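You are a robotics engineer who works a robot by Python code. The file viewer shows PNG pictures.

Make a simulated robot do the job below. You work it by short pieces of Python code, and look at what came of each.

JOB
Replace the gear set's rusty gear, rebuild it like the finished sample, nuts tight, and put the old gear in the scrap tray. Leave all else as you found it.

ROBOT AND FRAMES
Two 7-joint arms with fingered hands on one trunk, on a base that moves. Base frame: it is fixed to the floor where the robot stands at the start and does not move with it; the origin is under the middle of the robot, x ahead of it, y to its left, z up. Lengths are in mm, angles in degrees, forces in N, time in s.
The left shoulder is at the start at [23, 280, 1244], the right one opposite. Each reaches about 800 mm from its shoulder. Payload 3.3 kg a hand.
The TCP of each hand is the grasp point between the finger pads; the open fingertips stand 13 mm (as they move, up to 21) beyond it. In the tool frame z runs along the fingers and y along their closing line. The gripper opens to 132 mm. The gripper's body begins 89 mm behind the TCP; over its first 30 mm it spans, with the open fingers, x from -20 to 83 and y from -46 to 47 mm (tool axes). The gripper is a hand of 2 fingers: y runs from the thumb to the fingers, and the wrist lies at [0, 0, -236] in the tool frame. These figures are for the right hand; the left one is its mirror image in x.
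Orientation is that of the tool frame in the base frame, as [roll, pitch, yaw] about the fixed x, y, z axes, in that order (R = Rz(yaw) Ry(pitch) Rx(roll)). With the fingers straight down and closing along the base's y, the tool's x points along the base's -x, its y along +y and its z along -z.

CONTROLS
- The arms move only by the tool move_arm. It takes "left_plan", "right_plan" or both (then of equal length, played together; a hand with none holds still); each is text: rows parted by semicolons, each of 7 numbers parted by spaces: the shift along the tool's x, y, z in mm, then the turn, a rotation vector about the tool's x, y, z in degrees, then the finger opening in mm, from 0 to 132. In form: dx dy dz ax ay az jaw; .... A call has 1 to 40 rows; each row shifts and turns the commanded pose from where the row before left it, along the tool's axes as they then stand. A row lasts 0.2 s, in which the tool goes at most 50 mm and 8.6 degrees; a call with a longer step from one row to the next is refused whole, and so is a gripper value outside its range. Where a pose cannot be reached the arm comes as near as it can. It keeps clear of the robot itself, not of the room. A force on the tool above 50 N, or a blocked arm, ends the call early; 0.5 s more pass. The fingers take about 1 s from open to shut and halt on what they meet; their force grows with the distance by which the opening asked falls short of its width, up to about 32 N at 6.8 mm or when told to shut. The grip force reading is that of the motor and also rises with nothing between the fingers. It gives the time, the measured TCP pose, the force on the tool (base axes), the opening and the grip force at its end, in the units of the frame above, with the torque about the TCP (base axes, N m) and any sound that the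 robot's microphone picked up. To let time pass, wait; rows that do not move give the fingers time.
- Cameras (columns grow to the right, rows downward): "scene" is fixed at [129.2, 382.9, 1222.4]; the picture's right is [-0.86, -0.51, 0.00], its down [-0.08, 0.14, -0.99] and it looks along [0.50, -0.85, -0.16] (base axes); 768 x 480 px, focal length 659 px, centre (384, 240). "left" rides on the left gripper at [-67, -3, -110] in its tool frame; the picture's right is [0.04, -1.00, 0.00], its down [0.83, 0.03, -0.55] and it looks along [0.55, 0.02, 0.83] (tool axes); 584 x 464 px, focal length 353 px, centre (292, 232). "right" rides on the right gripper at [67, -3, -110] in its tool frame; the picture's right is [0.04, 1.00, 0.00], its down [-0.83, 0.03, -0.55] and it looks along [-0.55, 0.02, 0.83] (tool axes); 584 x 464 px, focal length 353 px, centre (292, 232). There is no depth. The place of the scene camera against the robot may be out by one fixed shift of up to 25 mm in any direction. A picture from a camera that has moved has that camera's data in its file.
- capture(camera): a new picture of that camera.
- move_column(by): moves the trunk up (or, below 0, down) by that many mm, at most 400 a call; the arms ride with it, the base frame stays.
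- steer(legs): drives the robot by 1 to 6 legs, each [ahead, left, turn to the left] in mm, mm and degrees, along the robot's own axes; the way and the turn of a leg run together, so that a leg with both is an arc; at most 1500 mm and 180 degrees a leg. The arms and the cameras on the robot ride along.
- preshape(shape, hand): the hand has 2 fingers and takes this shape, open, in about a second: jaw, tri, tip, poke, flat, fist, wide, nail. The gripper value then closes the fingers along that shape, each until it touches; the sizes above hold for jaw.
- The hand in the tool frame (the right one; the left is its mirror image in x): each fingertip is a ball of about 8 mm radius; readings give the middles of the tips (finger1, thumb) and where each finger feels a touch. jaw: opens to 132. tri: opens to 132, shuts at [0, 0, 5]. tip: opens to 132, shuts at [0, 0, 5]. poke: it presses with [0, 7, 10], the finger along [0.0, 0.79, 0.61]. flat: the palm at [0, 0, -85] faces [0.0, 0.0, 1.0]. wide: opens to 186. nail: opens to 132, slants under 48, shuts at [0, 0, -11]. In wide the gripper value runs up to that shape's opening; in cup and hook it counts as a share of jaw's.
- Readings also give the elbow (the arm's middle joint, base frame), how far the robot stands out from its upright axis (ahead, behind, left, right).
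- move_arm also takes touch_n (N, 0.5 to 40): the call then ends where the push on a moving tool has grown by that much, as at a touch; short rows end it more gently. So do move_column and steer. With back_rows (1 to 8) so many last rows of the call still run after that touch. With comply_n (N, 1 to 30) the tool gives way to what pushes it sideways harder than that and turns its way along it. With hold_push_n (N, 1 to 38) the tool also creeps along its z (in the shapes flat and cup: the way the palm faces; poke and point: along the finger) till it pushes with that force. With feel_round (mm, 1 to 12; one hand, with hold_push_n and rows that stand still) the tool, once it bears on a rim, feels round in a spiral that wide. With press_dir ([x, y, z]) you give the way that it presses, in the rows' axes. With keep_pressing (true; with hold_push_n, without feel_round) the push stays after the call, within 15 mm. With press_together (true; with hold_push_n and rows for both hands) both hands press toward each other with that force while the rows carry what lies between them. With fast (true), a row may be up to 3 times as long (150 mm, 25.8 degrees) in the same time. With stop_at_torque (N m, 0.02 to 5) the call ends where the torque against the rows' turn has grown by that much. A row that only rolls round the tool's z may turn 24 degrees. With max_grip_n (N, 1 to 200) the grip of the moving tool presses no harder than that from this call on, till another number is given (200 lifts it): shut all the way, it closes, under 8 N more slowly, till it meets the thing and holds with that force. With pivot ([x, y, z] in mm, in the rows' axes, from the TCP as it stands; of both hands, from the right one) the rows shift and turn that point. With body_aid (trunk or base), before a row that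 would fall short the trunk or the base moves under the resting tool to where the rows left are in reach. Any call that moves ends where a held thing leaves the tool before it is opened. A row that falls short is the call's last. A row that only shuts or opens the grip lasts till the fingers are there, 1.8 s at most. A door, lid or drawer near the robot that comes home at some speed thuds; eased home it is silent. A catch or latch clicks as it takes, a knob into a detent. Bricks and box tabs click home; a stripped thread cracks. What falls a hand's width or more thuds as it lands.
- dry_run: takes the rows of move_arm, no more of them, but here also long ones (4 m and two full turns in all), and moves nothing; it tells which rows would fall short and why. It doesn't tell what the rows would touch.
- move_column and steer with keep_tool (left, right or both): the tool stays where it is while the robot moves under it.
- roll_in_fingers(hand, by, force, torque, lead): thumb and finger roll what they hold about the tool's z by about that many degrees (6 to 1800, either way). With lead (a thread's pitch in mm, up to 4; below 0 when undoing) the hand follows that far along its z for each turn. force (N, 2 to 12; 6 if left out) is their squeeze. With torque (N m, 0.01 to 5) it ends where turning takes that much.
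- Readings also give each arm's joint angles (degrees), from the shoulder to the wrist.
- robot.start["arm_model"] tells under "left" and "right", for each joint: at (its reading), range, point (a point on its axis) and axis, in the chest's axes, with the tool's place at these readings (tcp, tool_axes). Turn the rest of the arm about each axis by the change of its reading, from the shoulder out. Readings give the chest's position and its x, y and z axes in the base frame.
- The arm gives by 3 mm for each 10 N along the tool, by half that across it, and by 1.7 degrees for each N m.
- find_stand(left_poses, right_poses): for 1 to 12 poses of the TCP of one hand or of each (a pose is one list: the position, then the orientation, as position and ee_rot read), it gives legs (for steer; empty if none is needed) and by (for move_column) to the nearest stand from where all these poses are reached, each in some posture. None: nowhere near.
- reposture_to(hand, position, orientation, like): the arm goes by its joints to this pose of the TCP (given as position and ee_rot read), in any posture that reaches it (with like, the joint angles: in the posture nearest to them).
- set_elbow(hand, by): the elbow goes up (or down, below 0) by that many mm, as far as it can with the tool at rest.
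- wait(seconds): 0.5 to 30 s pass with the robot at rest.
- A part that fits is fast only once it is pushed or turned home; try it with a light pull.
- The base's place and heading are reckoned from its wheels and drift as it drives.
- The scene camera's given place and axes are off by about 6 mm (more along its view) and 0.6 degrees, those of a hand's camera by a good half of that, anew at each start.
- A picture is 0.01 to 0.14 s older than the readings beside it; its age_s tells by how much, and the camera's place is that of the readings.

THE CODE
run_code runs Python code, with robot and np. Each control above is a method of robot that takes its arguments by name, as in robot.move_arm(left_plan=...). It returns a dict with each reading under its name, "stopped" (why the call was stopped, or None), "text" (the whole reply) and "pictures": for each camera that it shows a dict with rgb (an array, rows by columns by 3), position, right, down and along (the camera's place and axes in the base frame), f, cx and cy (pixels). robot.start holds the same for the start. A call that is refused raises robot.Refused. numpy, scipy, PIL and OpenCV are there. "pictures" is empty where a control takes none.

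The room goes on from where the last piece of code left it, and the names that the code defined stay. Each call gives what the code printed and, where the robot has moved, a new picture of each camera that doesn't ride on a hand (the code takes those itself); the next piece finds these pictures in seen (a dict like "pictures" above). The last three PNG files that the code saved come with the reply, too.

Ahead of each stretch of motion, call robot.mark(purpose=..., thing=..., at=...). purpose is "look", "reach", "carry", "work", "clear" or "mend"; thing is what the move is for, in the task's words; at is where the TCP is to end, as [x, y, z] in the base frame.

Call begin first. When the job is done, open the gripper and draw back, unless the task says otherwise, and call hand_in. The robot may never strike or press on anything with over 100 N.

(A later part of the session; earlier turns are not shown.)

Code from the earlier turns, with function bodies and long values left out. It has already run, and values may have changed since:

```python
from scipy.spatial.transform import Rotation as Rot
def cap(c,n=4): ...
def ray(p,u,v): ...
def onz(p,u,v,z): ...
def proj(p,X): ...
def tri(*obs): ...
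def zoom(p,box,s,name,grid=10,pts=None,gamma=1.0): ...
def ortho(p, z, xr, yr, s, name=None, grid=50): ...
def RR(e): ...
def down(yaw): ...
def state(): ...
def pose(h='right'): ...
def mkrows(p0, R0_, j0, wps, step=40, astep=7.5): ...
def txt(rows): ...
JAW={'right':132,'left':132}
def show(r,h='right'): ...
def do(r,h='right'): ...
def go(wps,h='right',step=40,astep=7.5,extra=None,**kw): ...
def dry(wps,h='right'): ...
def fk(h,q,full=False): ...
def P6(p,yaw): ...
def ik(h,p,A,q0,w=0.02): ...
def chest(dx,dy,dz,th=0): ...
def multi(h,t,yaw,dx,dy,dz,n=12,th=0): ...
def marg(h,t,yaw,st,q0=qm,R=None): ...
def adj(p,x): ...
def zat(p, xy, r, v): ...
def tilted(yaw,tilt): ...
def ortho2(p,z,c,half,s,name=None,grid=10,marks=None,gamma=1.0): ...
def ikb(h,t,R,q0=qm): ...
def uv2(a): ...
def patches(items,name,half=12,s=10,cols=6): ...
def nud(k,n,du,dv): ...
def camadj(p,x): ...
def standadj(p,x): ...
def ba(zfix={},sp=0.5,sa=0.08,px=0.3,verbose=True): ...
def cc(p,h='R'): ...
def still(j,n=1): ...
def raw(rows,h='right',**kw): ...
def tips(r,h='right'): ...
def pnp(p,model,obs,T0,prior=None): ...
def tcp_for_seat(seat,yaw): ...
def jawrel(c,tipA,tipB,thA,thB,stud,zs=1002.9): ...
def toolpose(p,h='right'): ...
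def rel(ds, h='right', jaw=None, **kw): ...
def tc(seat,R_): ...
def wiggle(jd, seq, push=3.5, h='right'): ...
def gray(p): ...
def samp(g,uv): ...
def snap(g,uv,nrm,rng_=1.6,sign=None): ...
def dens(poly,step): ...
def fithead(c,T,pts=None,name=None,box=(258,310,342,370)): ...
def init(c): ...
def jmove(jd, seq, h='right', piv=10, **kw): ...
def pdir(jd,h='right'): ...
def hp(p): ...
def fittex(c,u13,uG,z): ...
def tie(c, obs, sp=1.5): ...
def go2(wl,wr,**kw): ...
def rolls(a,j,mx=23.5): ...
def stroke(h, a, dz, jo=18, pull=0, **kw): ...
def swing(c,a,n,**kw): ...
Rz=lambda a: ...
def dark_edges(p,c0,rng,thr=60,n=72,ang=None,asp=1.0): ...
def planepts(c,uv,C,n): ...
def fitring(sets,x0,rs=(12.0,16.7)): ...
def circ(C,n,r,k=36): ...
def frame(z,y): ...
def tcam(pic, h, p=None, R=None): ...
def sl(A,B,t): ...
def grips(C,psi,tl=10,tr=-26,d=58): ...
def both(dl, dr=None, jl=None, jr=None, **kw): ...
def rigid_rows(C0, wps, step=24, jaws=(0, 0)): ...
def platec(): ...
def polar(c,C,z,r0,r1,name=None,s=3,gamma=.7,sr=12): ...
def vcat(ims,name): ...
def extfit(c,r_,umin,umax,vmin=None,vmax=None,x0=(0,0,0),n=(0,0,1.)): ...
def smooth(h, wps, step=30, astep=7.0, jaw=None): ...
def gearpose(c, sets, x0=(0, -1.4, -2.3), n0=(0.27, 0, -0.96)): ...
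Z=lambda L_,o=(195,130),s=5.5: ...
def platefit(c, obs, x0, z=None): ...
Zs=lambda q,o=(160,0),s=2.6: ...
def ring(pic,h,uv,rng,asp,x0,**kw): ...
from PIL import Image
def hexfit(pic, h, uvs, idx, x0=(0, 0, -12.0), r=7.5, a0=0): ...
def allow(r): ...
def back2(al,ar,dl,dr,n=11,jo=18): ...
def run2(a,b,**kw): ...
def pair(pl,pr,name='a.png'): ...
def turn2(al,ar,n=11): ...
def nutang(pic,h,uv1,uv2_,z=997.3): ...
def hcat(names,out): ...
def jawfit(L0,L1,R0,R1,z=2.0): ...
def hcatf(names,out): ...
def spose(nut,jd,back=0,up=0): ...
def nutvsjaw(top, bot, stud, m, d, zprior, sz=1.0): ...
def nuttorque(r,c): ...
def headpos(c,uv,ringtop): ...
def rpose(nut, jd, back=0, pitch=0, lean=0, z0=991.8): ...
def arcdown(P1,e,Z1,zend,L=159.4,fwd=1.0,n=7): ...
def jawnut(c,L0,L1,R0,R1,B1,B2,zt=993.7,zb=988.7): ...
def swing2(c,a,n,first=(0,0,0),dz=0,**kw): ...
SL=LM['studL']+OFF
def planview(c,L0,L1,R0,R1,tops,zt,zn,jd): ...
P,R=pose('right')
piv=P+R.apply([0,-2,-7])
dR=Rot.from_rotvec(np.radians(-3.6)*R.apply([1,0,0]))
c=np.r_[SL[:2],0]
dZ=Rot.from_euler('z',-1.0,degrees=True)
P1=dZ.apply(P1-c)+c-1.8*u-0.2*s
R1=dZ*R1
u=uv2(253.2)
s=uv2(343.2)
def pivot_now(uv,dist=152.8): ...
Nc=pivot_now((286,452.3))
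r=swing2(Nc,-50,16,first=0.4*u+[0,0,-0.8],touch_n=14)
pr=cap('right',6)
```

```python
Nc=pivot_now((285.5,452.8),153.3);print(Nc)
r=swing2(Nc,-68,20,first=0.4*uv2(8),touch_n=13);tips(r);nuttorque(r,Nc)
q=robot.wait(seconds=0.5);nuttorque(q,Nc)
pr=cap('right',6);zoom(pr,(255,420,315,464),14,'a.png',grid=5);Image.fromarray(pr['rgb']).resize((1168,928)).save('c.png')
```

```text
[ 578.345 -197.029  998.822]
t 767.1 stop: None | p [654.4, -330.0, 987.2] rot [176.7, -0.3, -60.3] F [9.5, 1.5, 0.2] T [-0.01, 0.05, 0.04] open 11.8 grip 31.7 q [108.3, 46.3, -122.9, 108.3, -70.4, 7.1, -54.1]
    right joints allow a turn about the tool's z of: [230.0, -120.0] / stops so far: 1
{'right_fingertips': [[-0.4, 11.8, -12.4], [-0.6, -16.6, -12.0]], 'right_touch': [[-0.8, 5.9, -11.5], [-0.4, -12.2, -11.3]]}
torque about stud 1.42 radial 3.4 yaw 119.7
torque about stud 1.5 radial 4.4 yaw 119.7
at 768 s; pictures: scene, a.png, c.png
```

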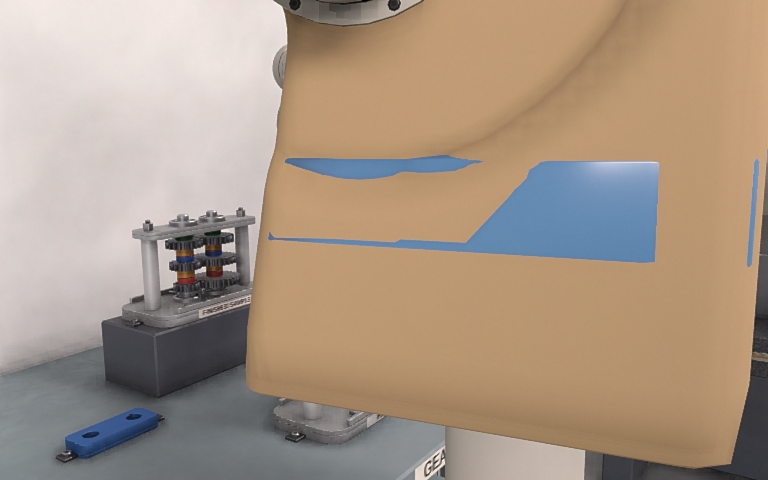

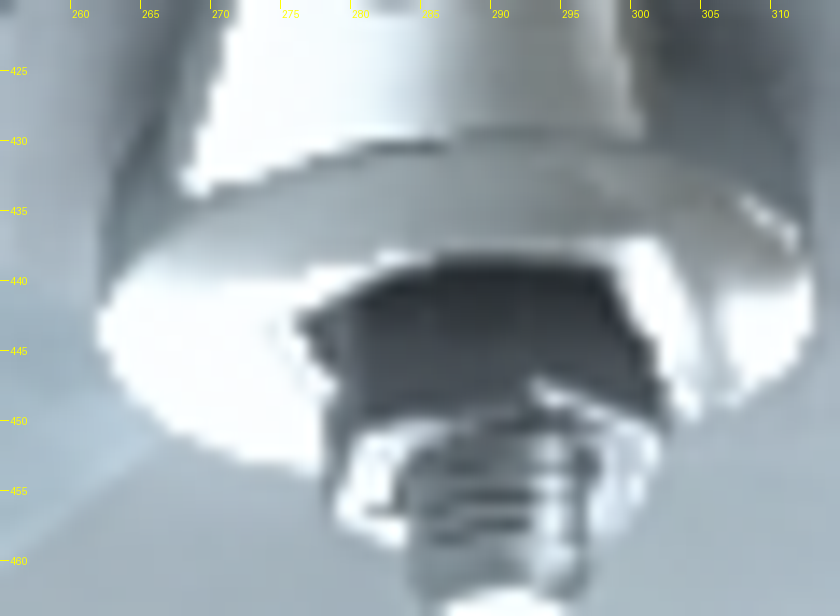

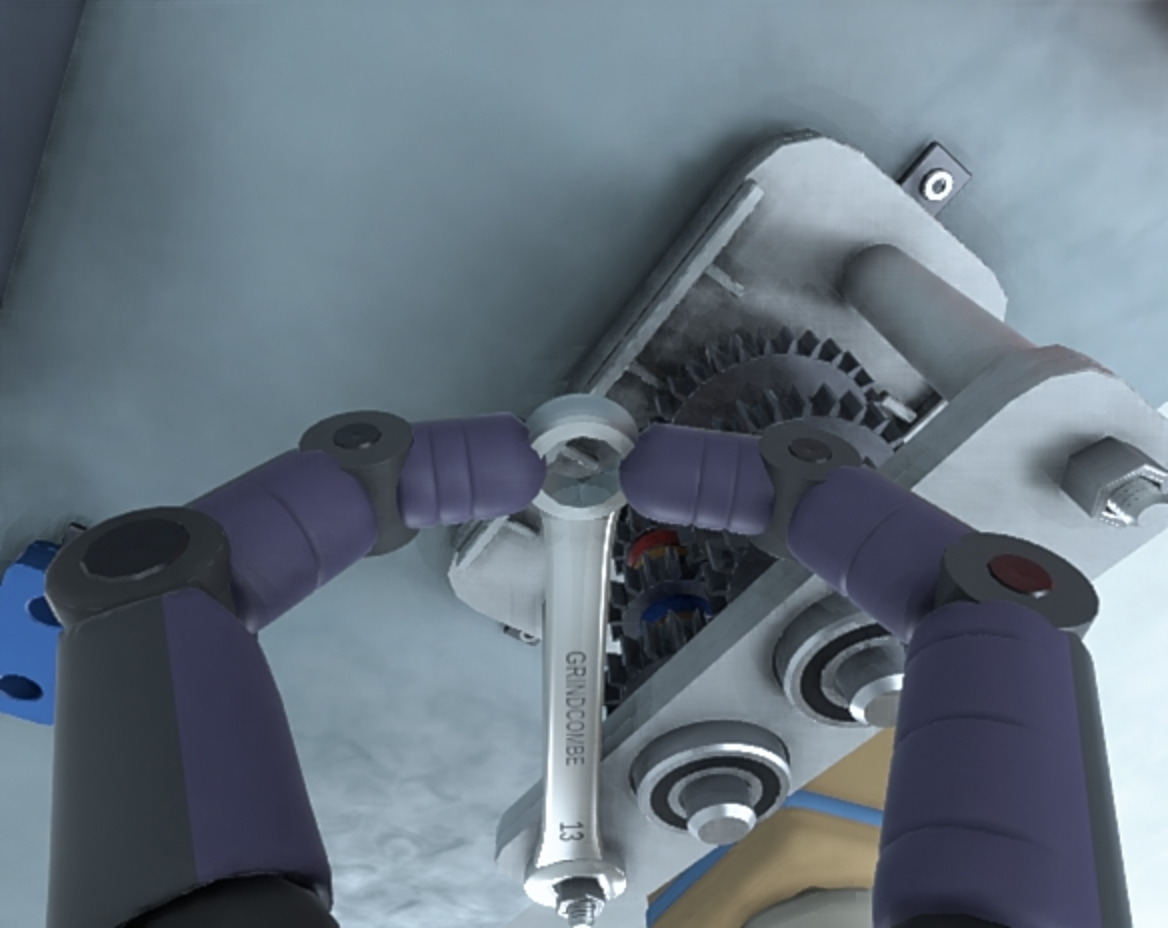

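```python
import inspect
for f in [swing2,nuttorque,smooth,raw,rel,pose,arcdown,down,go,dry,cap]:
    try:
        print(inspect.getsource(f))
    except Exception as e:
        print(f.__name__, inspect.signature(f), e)
print(Nc, JAW)
p=cap('right','r_now')
print(pose('right'))
```

```text
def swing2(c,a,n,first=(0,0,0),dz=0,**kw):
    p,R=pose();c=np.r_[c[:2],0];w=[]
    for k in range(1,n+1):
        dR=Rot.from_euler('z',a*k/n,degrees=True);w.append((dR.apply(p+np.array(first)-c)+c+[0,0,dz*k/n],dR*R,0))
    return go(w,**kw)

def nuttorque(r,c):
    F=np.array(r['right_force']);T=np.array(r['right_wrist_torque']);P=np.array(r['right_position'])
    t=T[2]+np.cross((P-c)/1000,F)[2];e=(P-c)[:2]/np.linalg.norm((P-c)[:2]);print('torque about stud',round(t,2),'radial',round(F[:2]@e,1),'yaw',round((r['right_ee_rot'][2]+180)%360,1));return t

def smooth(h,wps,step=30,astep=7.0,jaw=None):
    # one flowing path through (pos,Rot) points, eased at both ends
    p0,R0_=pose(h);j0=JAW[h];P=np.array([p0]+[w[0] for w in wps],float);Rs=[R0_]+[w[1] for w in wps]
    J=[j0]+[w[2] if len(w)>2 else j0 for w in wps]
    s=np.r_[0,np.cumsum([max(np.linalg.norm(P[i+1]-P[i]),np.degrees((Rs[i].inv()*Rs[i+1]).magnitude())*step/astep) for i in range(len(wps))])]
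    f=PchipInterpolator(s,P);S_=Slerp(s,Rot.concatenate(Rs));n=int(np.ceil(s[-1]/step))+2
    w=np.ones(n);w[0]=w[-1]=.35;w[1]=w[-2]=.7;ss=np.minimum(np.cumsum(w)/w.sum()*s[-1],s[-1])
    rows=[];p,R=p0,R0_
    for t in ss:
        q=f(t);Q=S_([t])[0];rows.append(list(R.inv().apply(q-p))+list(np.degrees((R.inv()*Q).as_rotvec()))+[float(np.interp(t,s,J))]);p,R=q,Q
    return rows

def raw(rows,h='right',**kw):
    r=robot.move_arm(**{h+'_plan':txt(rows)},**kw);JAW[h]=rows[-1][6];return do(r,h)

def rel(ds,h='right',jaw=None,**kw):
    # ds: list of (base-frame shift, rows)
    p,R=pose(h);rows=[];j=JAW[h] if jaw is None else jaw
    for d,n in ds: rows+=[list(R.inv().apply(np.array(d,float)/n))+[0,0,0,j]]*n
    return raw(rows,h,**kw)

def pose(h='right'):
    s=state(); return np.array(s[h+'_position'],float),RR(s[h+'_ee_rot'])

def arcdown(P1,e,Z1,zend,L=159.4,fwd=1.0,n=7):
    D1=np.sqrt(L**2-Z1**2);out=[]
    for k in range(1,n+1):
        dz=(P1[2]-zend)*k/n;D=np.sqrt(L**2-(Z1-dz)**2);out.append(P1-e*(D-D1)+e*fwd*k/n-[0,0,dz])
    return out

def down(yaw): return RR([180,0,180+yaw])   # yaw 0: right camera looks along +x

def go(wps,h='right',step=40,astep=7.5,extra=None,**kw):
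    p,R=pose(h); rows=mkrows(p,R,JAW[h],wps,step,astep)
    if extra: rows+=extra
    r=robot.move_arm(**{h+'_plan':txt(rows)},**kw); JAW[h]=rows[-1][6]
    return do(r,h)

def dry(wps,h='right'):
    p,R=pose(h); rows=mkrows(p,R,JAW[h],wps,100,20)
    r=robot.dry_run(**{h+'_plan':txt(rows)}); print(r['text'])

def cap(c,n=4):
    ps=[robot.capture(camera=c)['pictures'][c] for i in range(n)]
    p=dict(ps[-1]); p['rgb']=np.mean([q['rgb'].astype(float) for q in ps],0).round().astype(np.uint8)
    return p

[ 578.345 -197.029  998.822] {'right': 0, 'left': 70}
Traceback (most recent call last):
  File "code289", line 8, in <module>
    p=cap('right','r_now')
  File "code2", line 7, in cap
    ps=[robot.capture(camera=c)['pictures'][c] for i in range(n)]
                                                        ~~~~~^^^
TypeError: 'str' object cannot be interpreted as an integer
at 768 s; pictures: none, as the robot has not moved
```

```python
from PIL import Image
p=cap('right',2);Image.fromarray(p['rgb']).resize((1168,928)).save('r_now.png')
s=state();print(s['text'] if 'text' in s else s)
nuttorque(s,Nc)
```

```text
clock: 767.1
left_position: [575.5, 230.4, 1059.9]
left_ee_rot: [-180.0, -0.2, -90.2]
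left_force: [0.1, 0.5, 0.4]
left_wrist_torque: [0.03, -0.01, 0.02]
left_opening: 69.8
left_gripper_force: 0.1
left_shape: nail
left_fingertips: [[-0.6, 42.9, 5.2], [0.2, -44.8, 3.4]]
left_joint angles: [121.9, 28.1, -120.8, 121.2, -63.0, 15.8, -7.1]
left_elbow: [475.5, 397.6, 1444.7]
right_position: [654.4, -330.0, 987.2]
right_ee_rot: [176.7, -0.3, -60.3]
right_force: [9.5, 1.5, 0.2]
right_wrist_torque: [-0.01, 0.05, 0.04]
right_opening: 11.8
right_gripper_force: 31.7
right_shape: nail
right_fingertips: [[-0.4, 11.8, -12.4], [-0.6, -16.6, -12.0]]
right_touch: [[-0.8, 5.9, -11.5], [-0.4, -12.2, -11.3]]
right_joint angles: [108.3, 46.3, -122.9, 108.3, -70.4, 7.1, -54.1]
right_elbow: [548.4, -465.7, 1367.0]
right joints allow a turn about the tool's z of: [230.0, -120.0]
trunk travel left (down, up): [-599.0, 162.0]
robot x, y, heading: [263.5, -21.9, 6.3]
stands out: [426.0, 307.0, 465.0, 549.0]
chest position: [270.5, -22.5, 1314.6]
chest axes: [[0.9938, 0.1104, -0.0105], [-0.1104, 0.9939, 0.0005], [0.0105, 0.0006, 0.9999]]
stops so far: 1
torque about stud 1.42 radial 3.4 yaw 119.7
at 768 s; pictures: r_now.png
```

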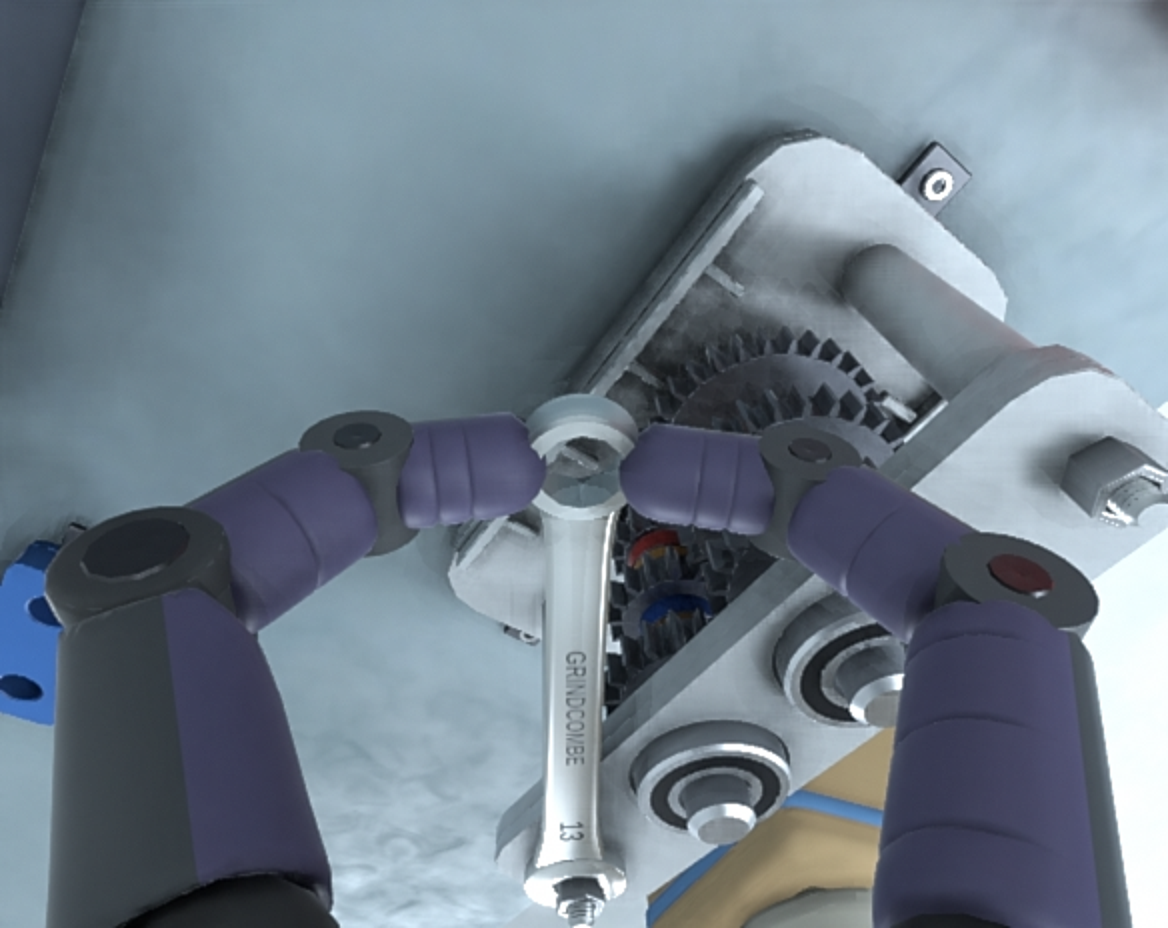

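```python
robot.mark(purpose='work',thing='left nut (spanner)',at=[643,-336,987])
r=swing2(Nc,-5,4,extra=[[0,0,0,0,0,0,0]]*3)
nuttorque(r,Nc)
print(r['text'][-300:])
p=cap('right',2);Image.fromarray(p['rgb']).resize((1168,928)).save('r_now.png')
```

```text
t 769.1 stop: None | p [640.1, -336.7, 985.7] rot [176.4, -0.2, -65.6] F [4.1, 2.2, -1.5] T [0.03, 0.02, 0.03] open 11.8 grip 32.7 q [108.3, 49.0, -122.7, 111.2, -71.1, 6.2, -48.7]
    right joints allow a turn about the tool's z of: [220.0, -120.0] / stops so far: 1
torque about stud 0.74 radial -0.4 yaw 114.4
ool's z of: [220.0, -120.0]
trunk travel left (down, up): [-599.0, 162.0]
robot x, y, heading: [263.4, -21.9, 6.3]
stands out: [413.0, 307.0, 464.0, 559.0]
chest position: [269.5, -22.5, 1314.1]
chest axes: [[0.9939, 0.1102, -0.0096], [-0.1102, 0.9939, 0.0005], [0.0096, 0.0006, 1.0]]
stops so far: 1
at 769 s; pictures: scene, r_now.png
```

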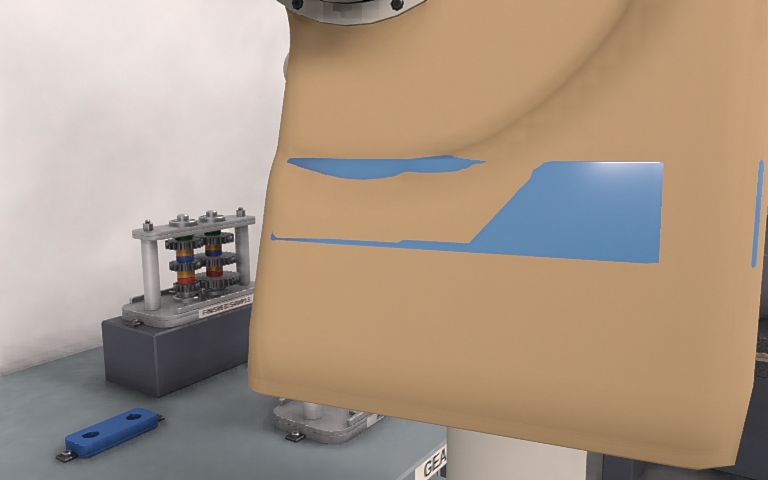

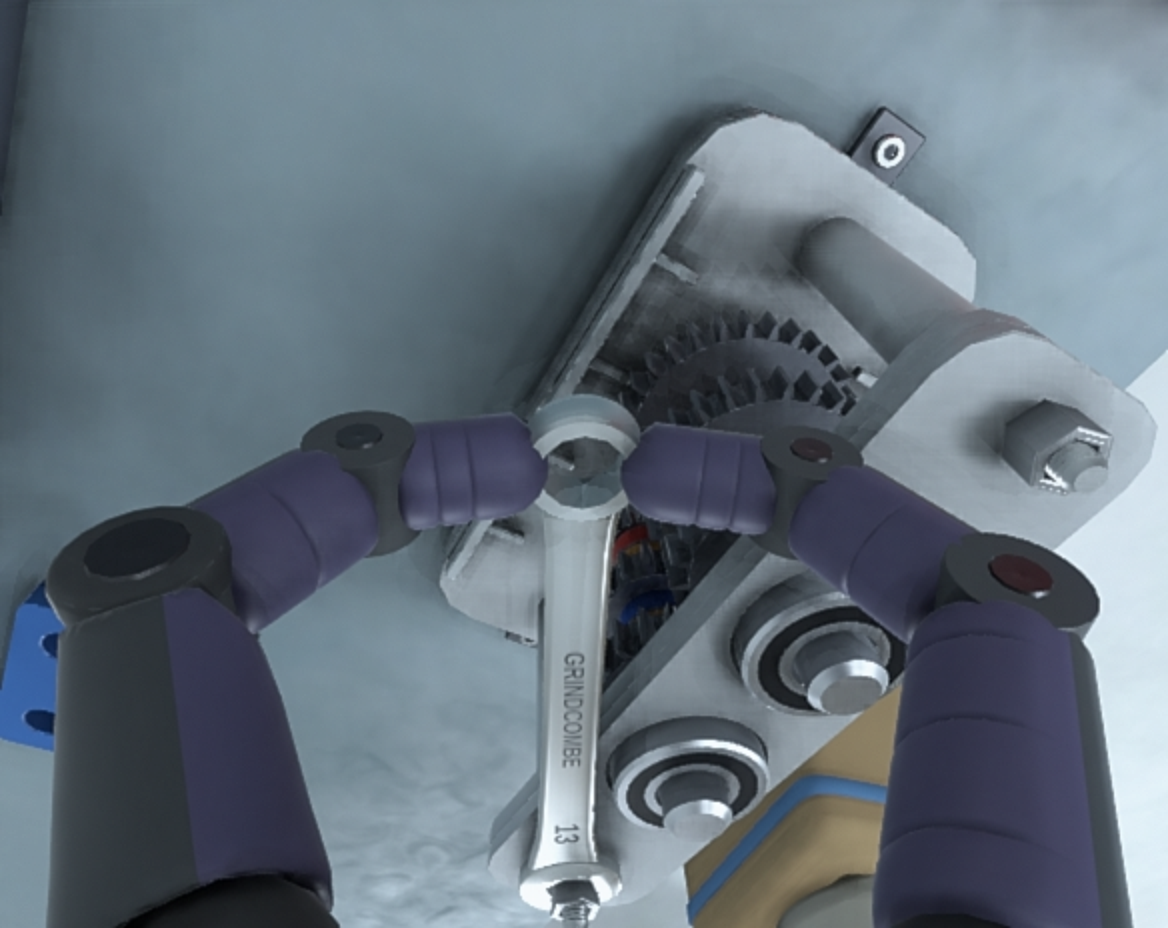

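```python
print(r['text'])
p=cap('right',6)
im=Image.fromarray(p['rgb']).crop((235,384,345,464)).resize((1100,800),Image.BICUBIC);im.save('z1.png')
pl=cap('left',3);Image.fromarray(pl['rgb']).resize((1168,928)).save('l_now.png')
```

```text
clock: 769.1
left_position: [575.2, 230.3, 1060.0]
left_ee_rot: [-180.0, -0.2, -90.2]
left_force: [0.1, 0.2, -0.2]
left_mean force: [0.09, 0.46, -0.65]
left_wrist_torque: [-0.01, -0.03, 0.03]
left_opening: 69.8
left_gripper_force: 0.1
left_shape: nail
left_fingertips: [[-0.6, 42.9, 5.2], [0.2, -44.8, 3.4]]
left_joint angles: [121.8, 28.1, -120.9, 121.0, -63.0, 15.9, -7.2]
left_elbow: [475.5, 397.6, 1444.7]
right_position: [640.1, -336.7, 985.7]
right_ee_rot: [176.4, -0.2, -65.6]
right_force: [4.1, 2.2, -1.5]
right_mean force: [5.95, 1.84, -0.15]
right_wrist_torque: [0.03, 0.02, 0.03]
right_opening: 11.8
right_gripper_force: 32.7
right_shape: nail
right_fingertips: [[-0.4, 11.8, -12.4], [-0.6, -16.6, -12.0]]
right_touch: [[-0.4, 7.1, -9.8], [-0.5, -12.1, -10.6]]
right_joint angles: [108.3, 49.0, -122.7, 111.2, -71.1, 6.2, -48.7]
right_elbow: [539.1, -478.3, 1364.8]
right joints allow a turn about the tool's z of: [220.0, -120.0]
trunk travel left (down, up): [-599.0, 162.0]
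robot x, y, heading: [263.4, -21.9, 6.3]
stands out: [413.0, 307.0, 464.0, 559.0]
chest position: [269.5, -22.5, 1314.1]
chest axes: [[0.9939, 0.1102, -0.0096], [-0.1102, 0.9939, 0.0005], [0.0096, 0.0006, 1.0]]
stops so far: 1
at 769 s; pictures: z1.png, l_now.png
```

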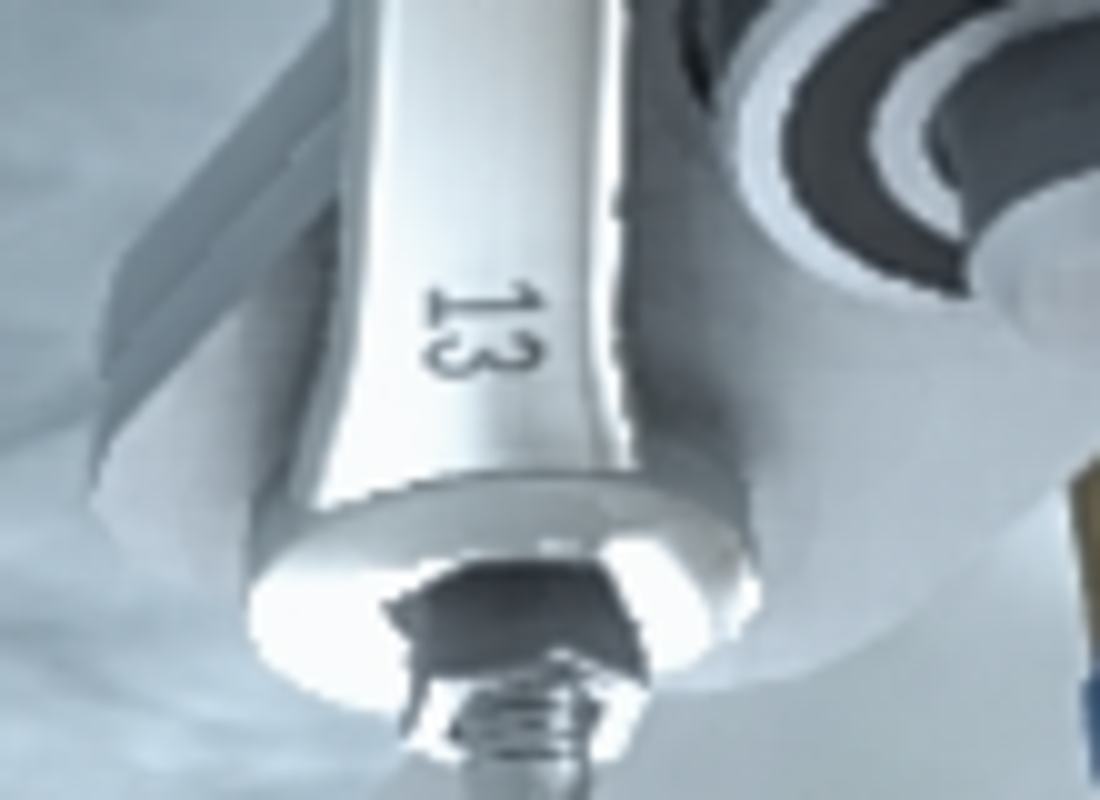

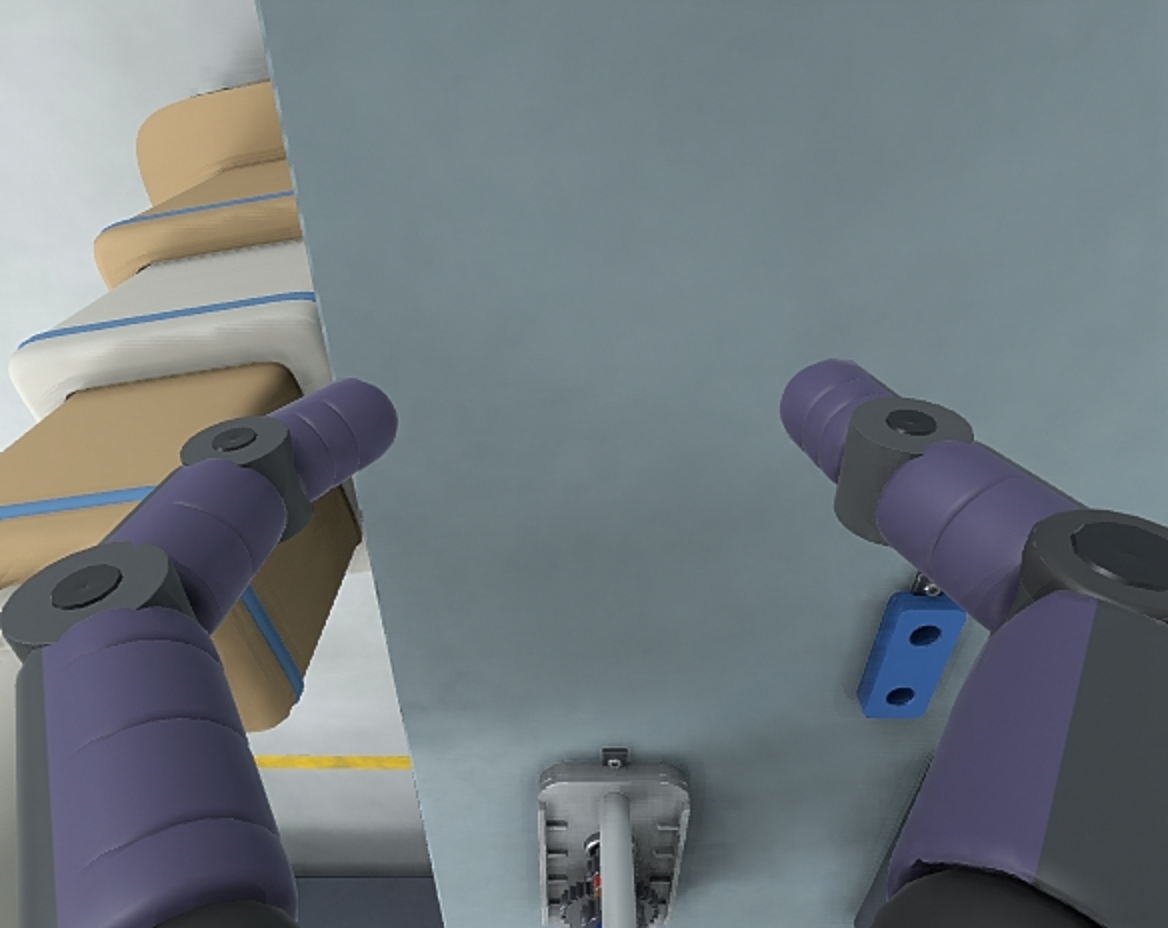

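```python
p_before=p
for i in range(2):
    r=robot.wait(seconds=0.8);do(r);nuttorque(r,Nc);print(r.get('right_mean force'), [l for l in r['text'].split('\n') if 'sound' in l or 'heard' in l])
p=cap('right',6)
im=Image.fromarray(p['rgb']).crop((235,384,345,464)).resize((1100,800),Image.BICUBIC);im.save('z1.png')
```

```text
t 769.9 stop: None | p [640.1, -336.7, 985.6] rot [176.4, -0.2, -65.6] F [4.7, 2.1, 0.4] T [0.01, 0.0, 0.01] open 11.8 grip 32.2 q [108.3, 49.0, -122.7, 111.2, -71.1, 6.2, -48.7]
    stops so far: 1
torque about stud 0.8 radial -0.0 yaw 114.4
[4.32, 1.37, -0.13] []
t 770.7 stop: None | p [640.1, -336.7, 985.6] rot [176.4, -0.2, -65.6] F [4.9, 2.0, -0.5] T [-0.04, 0.02, -0.02] open 11.8 grip 32.0 q [108.3, 49.0, -122.7, 111.2, -71.1, 6.2, -48.7]
    stops so far: 1
torque about stud 0.79 radial 0.2 yaw 114.4
[4.35, 1.21, -0.02] []
at 771 s; pictures: scene, z1.png
```

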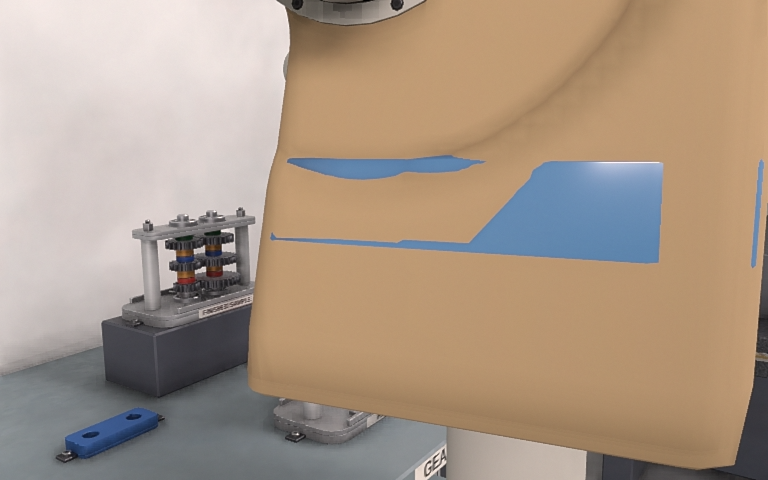

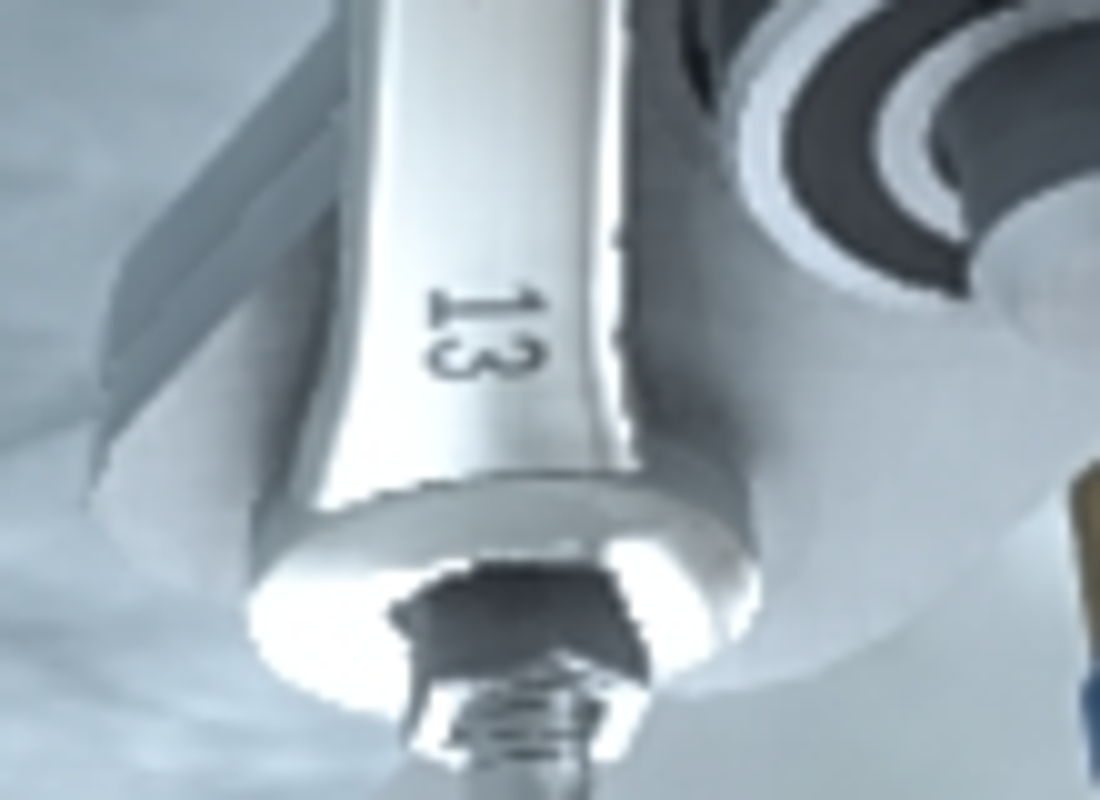

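```python
robot.mark(purpose='work',thing='left nut (spanner)',at=[636,-338,986])
r=swing2(Nc,-1.5,5)
nuttorque(r,Nc)
print([l for l in r['text'].split('\n') if not l.startswith(('left_','right_','chest','stands','robot','trunk'))])
p=cap('right',6)
im=Image.fromarray(p['rgb']).crop((235,384,345,464)).resize((1100,800),Image.BICUBIC);im.save('z1.png')
```

```text
t 772.1 stop: None | p [637.5, -338.8, 985.1] rot [176.6, -0.2, -66.6] F [4.6, 1.7, 0.2] T [-0.02, 0.02, 0.0] open 11.7 grip 31.8 q [108.4, 50.0, -122.6, 112.3, -71.2, 5.8, -47.4]
    right joints allow a turn about the tool's z of: [220.0, -130.0] / stops so far: 1
torque about stud 0.75 radial 0.2 yaw 113.4
['clock: 772.1', "right joints allow a turn about the tool's z of: [220.0, -130.0]", 'stops so far: 1']
at 772 s; pictures: scene, z1.png
```

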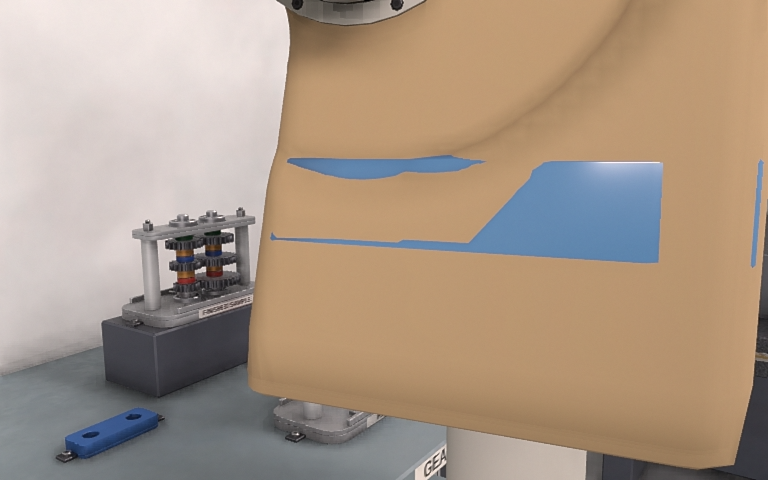

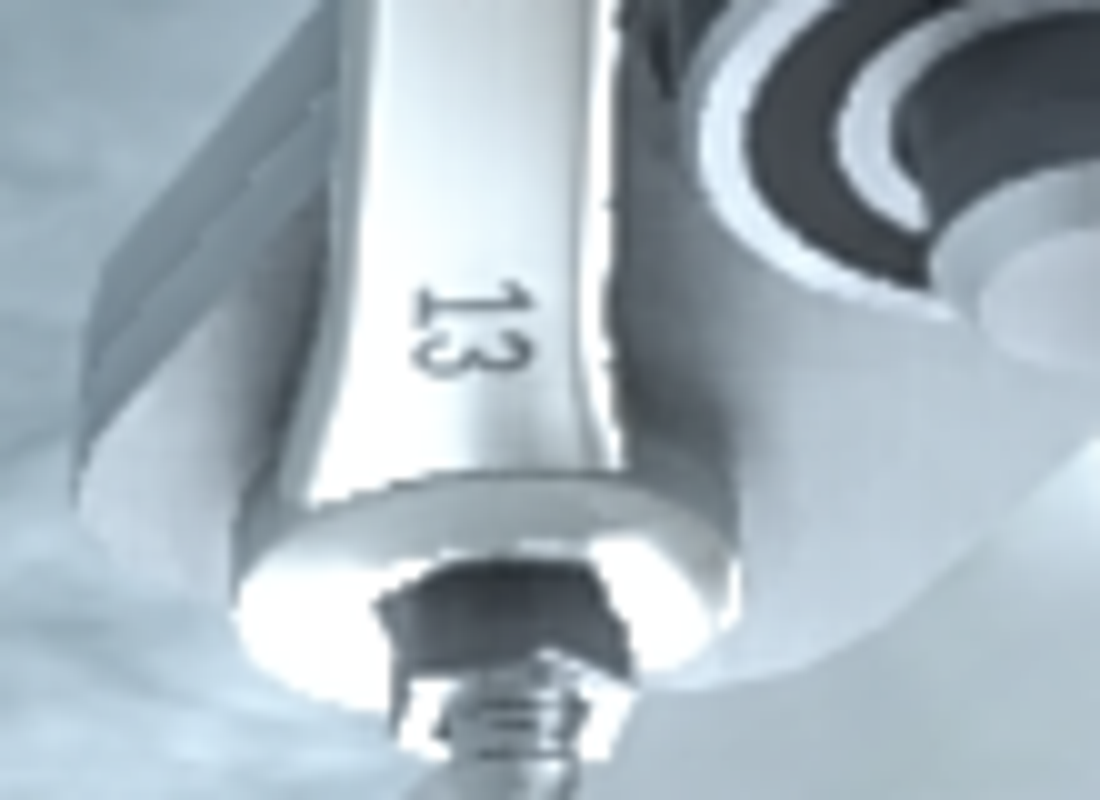

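```python
pr=cap('right',12);c=tcam(pr,'right')
g=(255*(pr['rgb']/255.)**2.2).astype(np.uint8)
im=Image.fromarray(g).crop((255,424,315,464)).resize((1200,800),Image.BICUBIC);im.save('z1.png')
ortho2(c,999.0,(578.5,-197),20,22,'z2.png',grid=5,gamma=2.0)
ortho2(c,993.7,(578.5,-197),20,22,'z3.png',grid=5,gamma=2.0)
print(c['position'])
```

```text
[ 674.026 -396.248 1096.333]
at 772 s; pictures: z1.png, z2.png, z3.png
```

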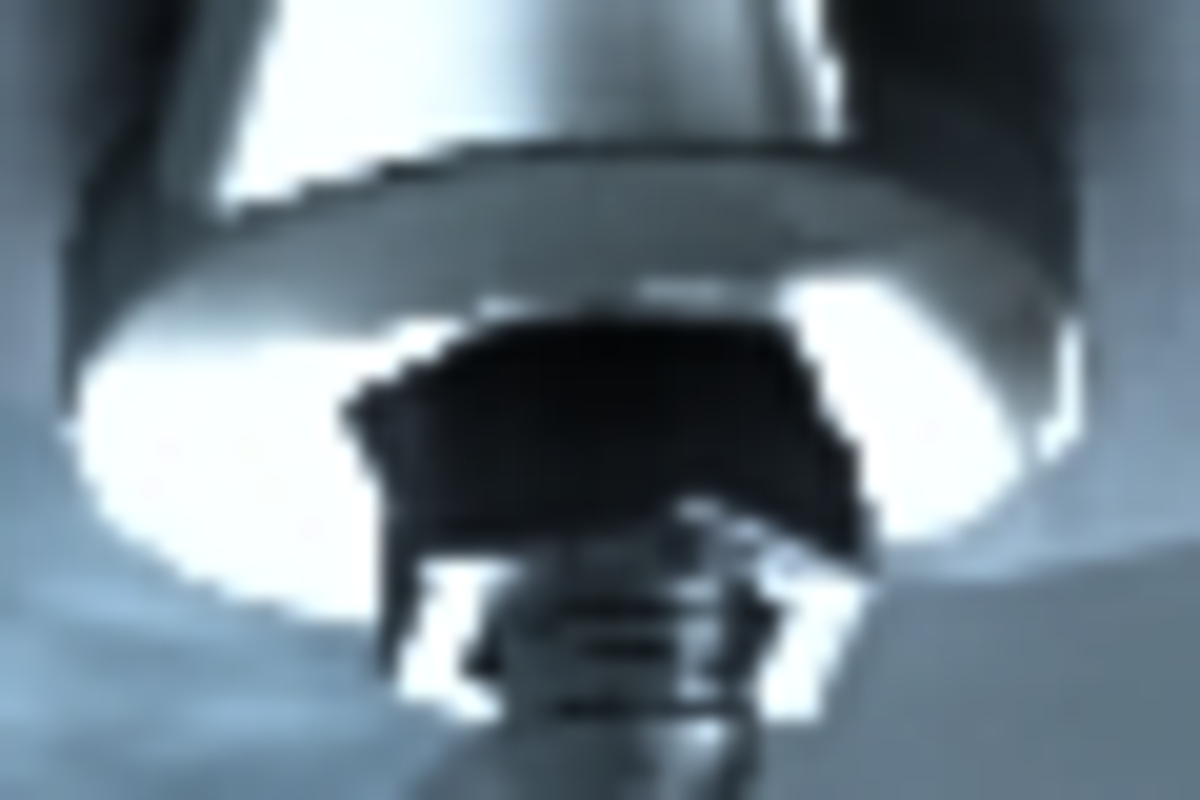

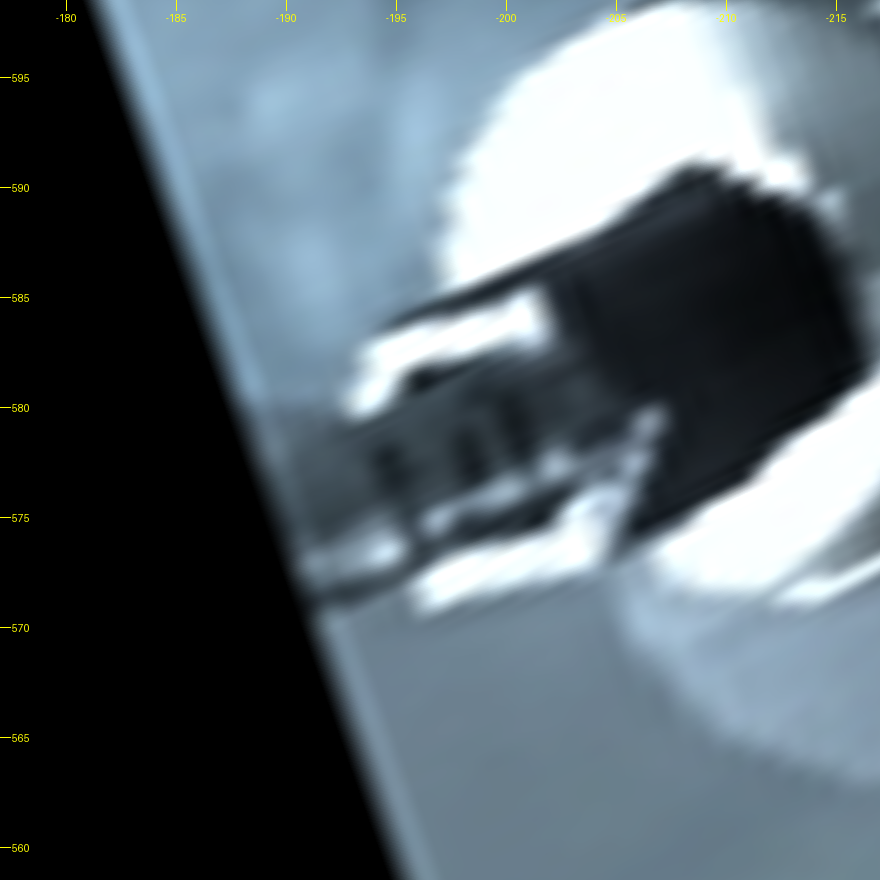

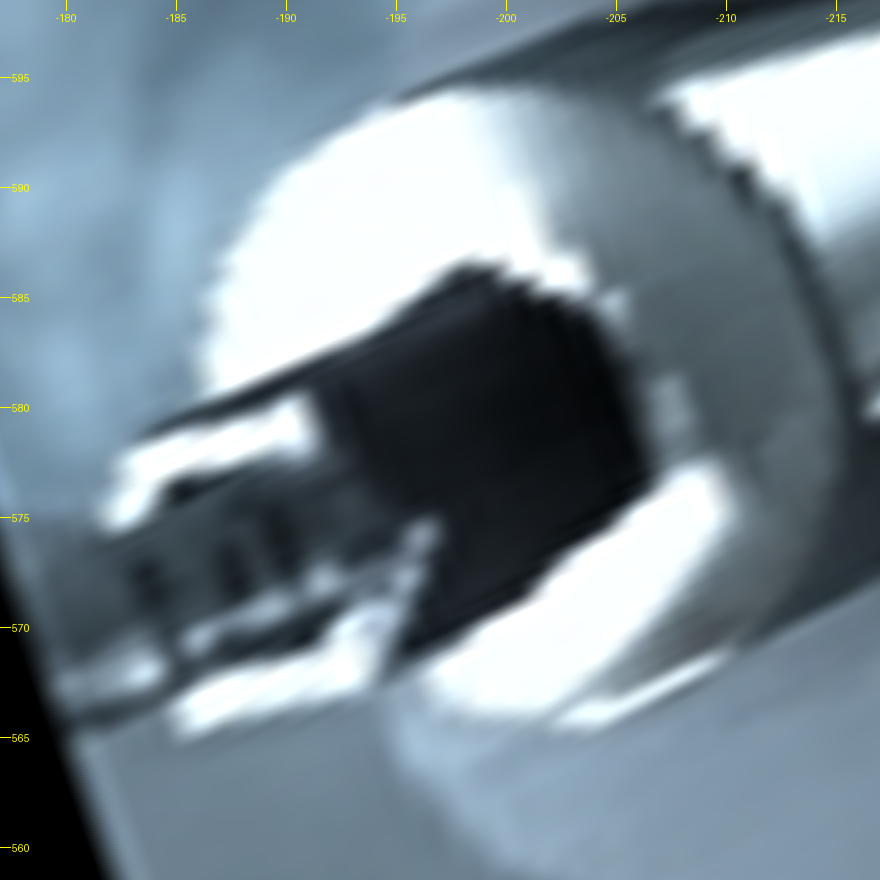

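```python
import linecache
import os,glob,time
G=globals()
print([k for k,v in G.items() if isinstance(v,dict) and 'rgb' in v])
print([(k,v.get('clock')) for k,v in G.items() if isinstance(v,dict) and 'clock' in v])
fs=sorted(glob.glob('*.png'),key=os.path.getmtime);print([(f,int(time.time()-os.path.getmtime(f))) for f in fs[-25:]]);print(os.getcwd())
```

```text
['c', 'S0', 'R0', 'p', 't', 'L1', 'L0', 'S0c', 'L2', 'L3', 'SC', 'L4', 'R4', 'R5', 'R6', 'R7', 'R8', 'R9', 'R10', 'R11', 'R12', 'R13', 'R14', 'R15', 'L15', 'S15', 'Sc', 'R16', 'S16', 'c16', 'R17', 'S17', 'R18', 'S18', 'R19', 'S19', 'R20', 'S20', 'pl', 'R21', 'R22', 'c7', 'R23', 'S23', 'c23', 'R24', 'R25', 'S25', 'L26', 'L27', 'L28', 'L29', 'L30', 'S30', 'L31', 'L32', 'L33', 'S33', 'L34', 'L35', 'L36', 'L37', 'S37', 'L38', 'L39', 'S39', 'L40', 'S40', 'L41', 'S41', 'L42', 'R43', 'L43', 'R44', 'R45', 'R46', 'R47', 'R48', 'R49', 'R50', 'R51', 'R52', 'R53', 'R54', 'L55', 'R55', 'L56', 'S56', 'R56', 'L57', 'S57', 'L58', 'S58', 'L59', 'S59', 'R59', 'cL', 'cR', 'cS', 'c58', 'L60', 'S60', 'L61', 'S61', 'L62', 'S62', 'L63', 'R63', 'S63', 'L64', 'R65', 'S65', 'R66', 'S66', 'R67', 'R68', 'S68', 'R69', 'Sx', 'L70', 'R70', 'pr', 'L71', 'R71', 'cr', 'cr2', 'cl', 'cl2', 'L72', 'R72', 'S72', 'L73', 'R73', 'L74', 'R74', 'S74', 'L75', 'R75', 'S75', 'L76', 'R76', 'S76', 'L77', 'R77', 'S77', 'q0', 'L78', 'R78', 'L79', 'R79', 'S79', 'R80', 'S80', 'R81', 'R82', 'S82', 'R83', 'S83', 'R84', 'R85', 'R86', 'R87', 'S87', 'R88', 'R89', 'R90', 'S90', 'R91', 'R92', 'S92', 'R93', 'R94', 'R95', 'R96', 'R97', 'S97', 'L98', 'L99', 'R99', 'R100', 'L101', 'L102', 'L103', 'L104', 'R104', 'L105', 'L106', 'L107', 'L108', 'L109', 'L110', 'L111', 'S111', 'R111', 'c2', 'L112', 'S112', 'c3', 'c4', 'L113', 'S113', 'R114', 'S114', 'L114', 'R115', 'S115', 'R116',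 'R117', 'R118', 'S118', 'R119', 'S119', 'R120', 'R121', 'R122', 'R123', 'R124', 'R125', 'S125', 'R126', 'S126', 'R127', 'S127', 'R128', 'R129', 'R130', 'R131', 'S131', 'R132', 'S132', 'R133', 'S133', 'R134', 'S134', 'L135', 'R135', 'S135', 'L136', 'R136', 'L137', 'R137', 'L138', 'R138', 'S138', 'L139', 'R139', 'S139', 'L140', 'R140', 'S140', 'ps', 'S', 'pr0', 'pr1', 'q1', 'cc_', 'p_before']
[('r', 772.1), ('s', 767.1), ('q', 767.6), ('sv', 568.0)]
[('scene0.png', 9671), ('left0.png', 9670), ('right0.png', 9669), ('t.png', 7683), ('b.png', 261), ('a.png', 193), ('c.png', 193), ('r_now.png', 148), ('l_now.png', 134), ('z1.png', 62), ('z2.png', 62), ('z3.png', 62)]
/workdir/runs/start0
at 772 s; pictures: none, as the robot has not moved
```

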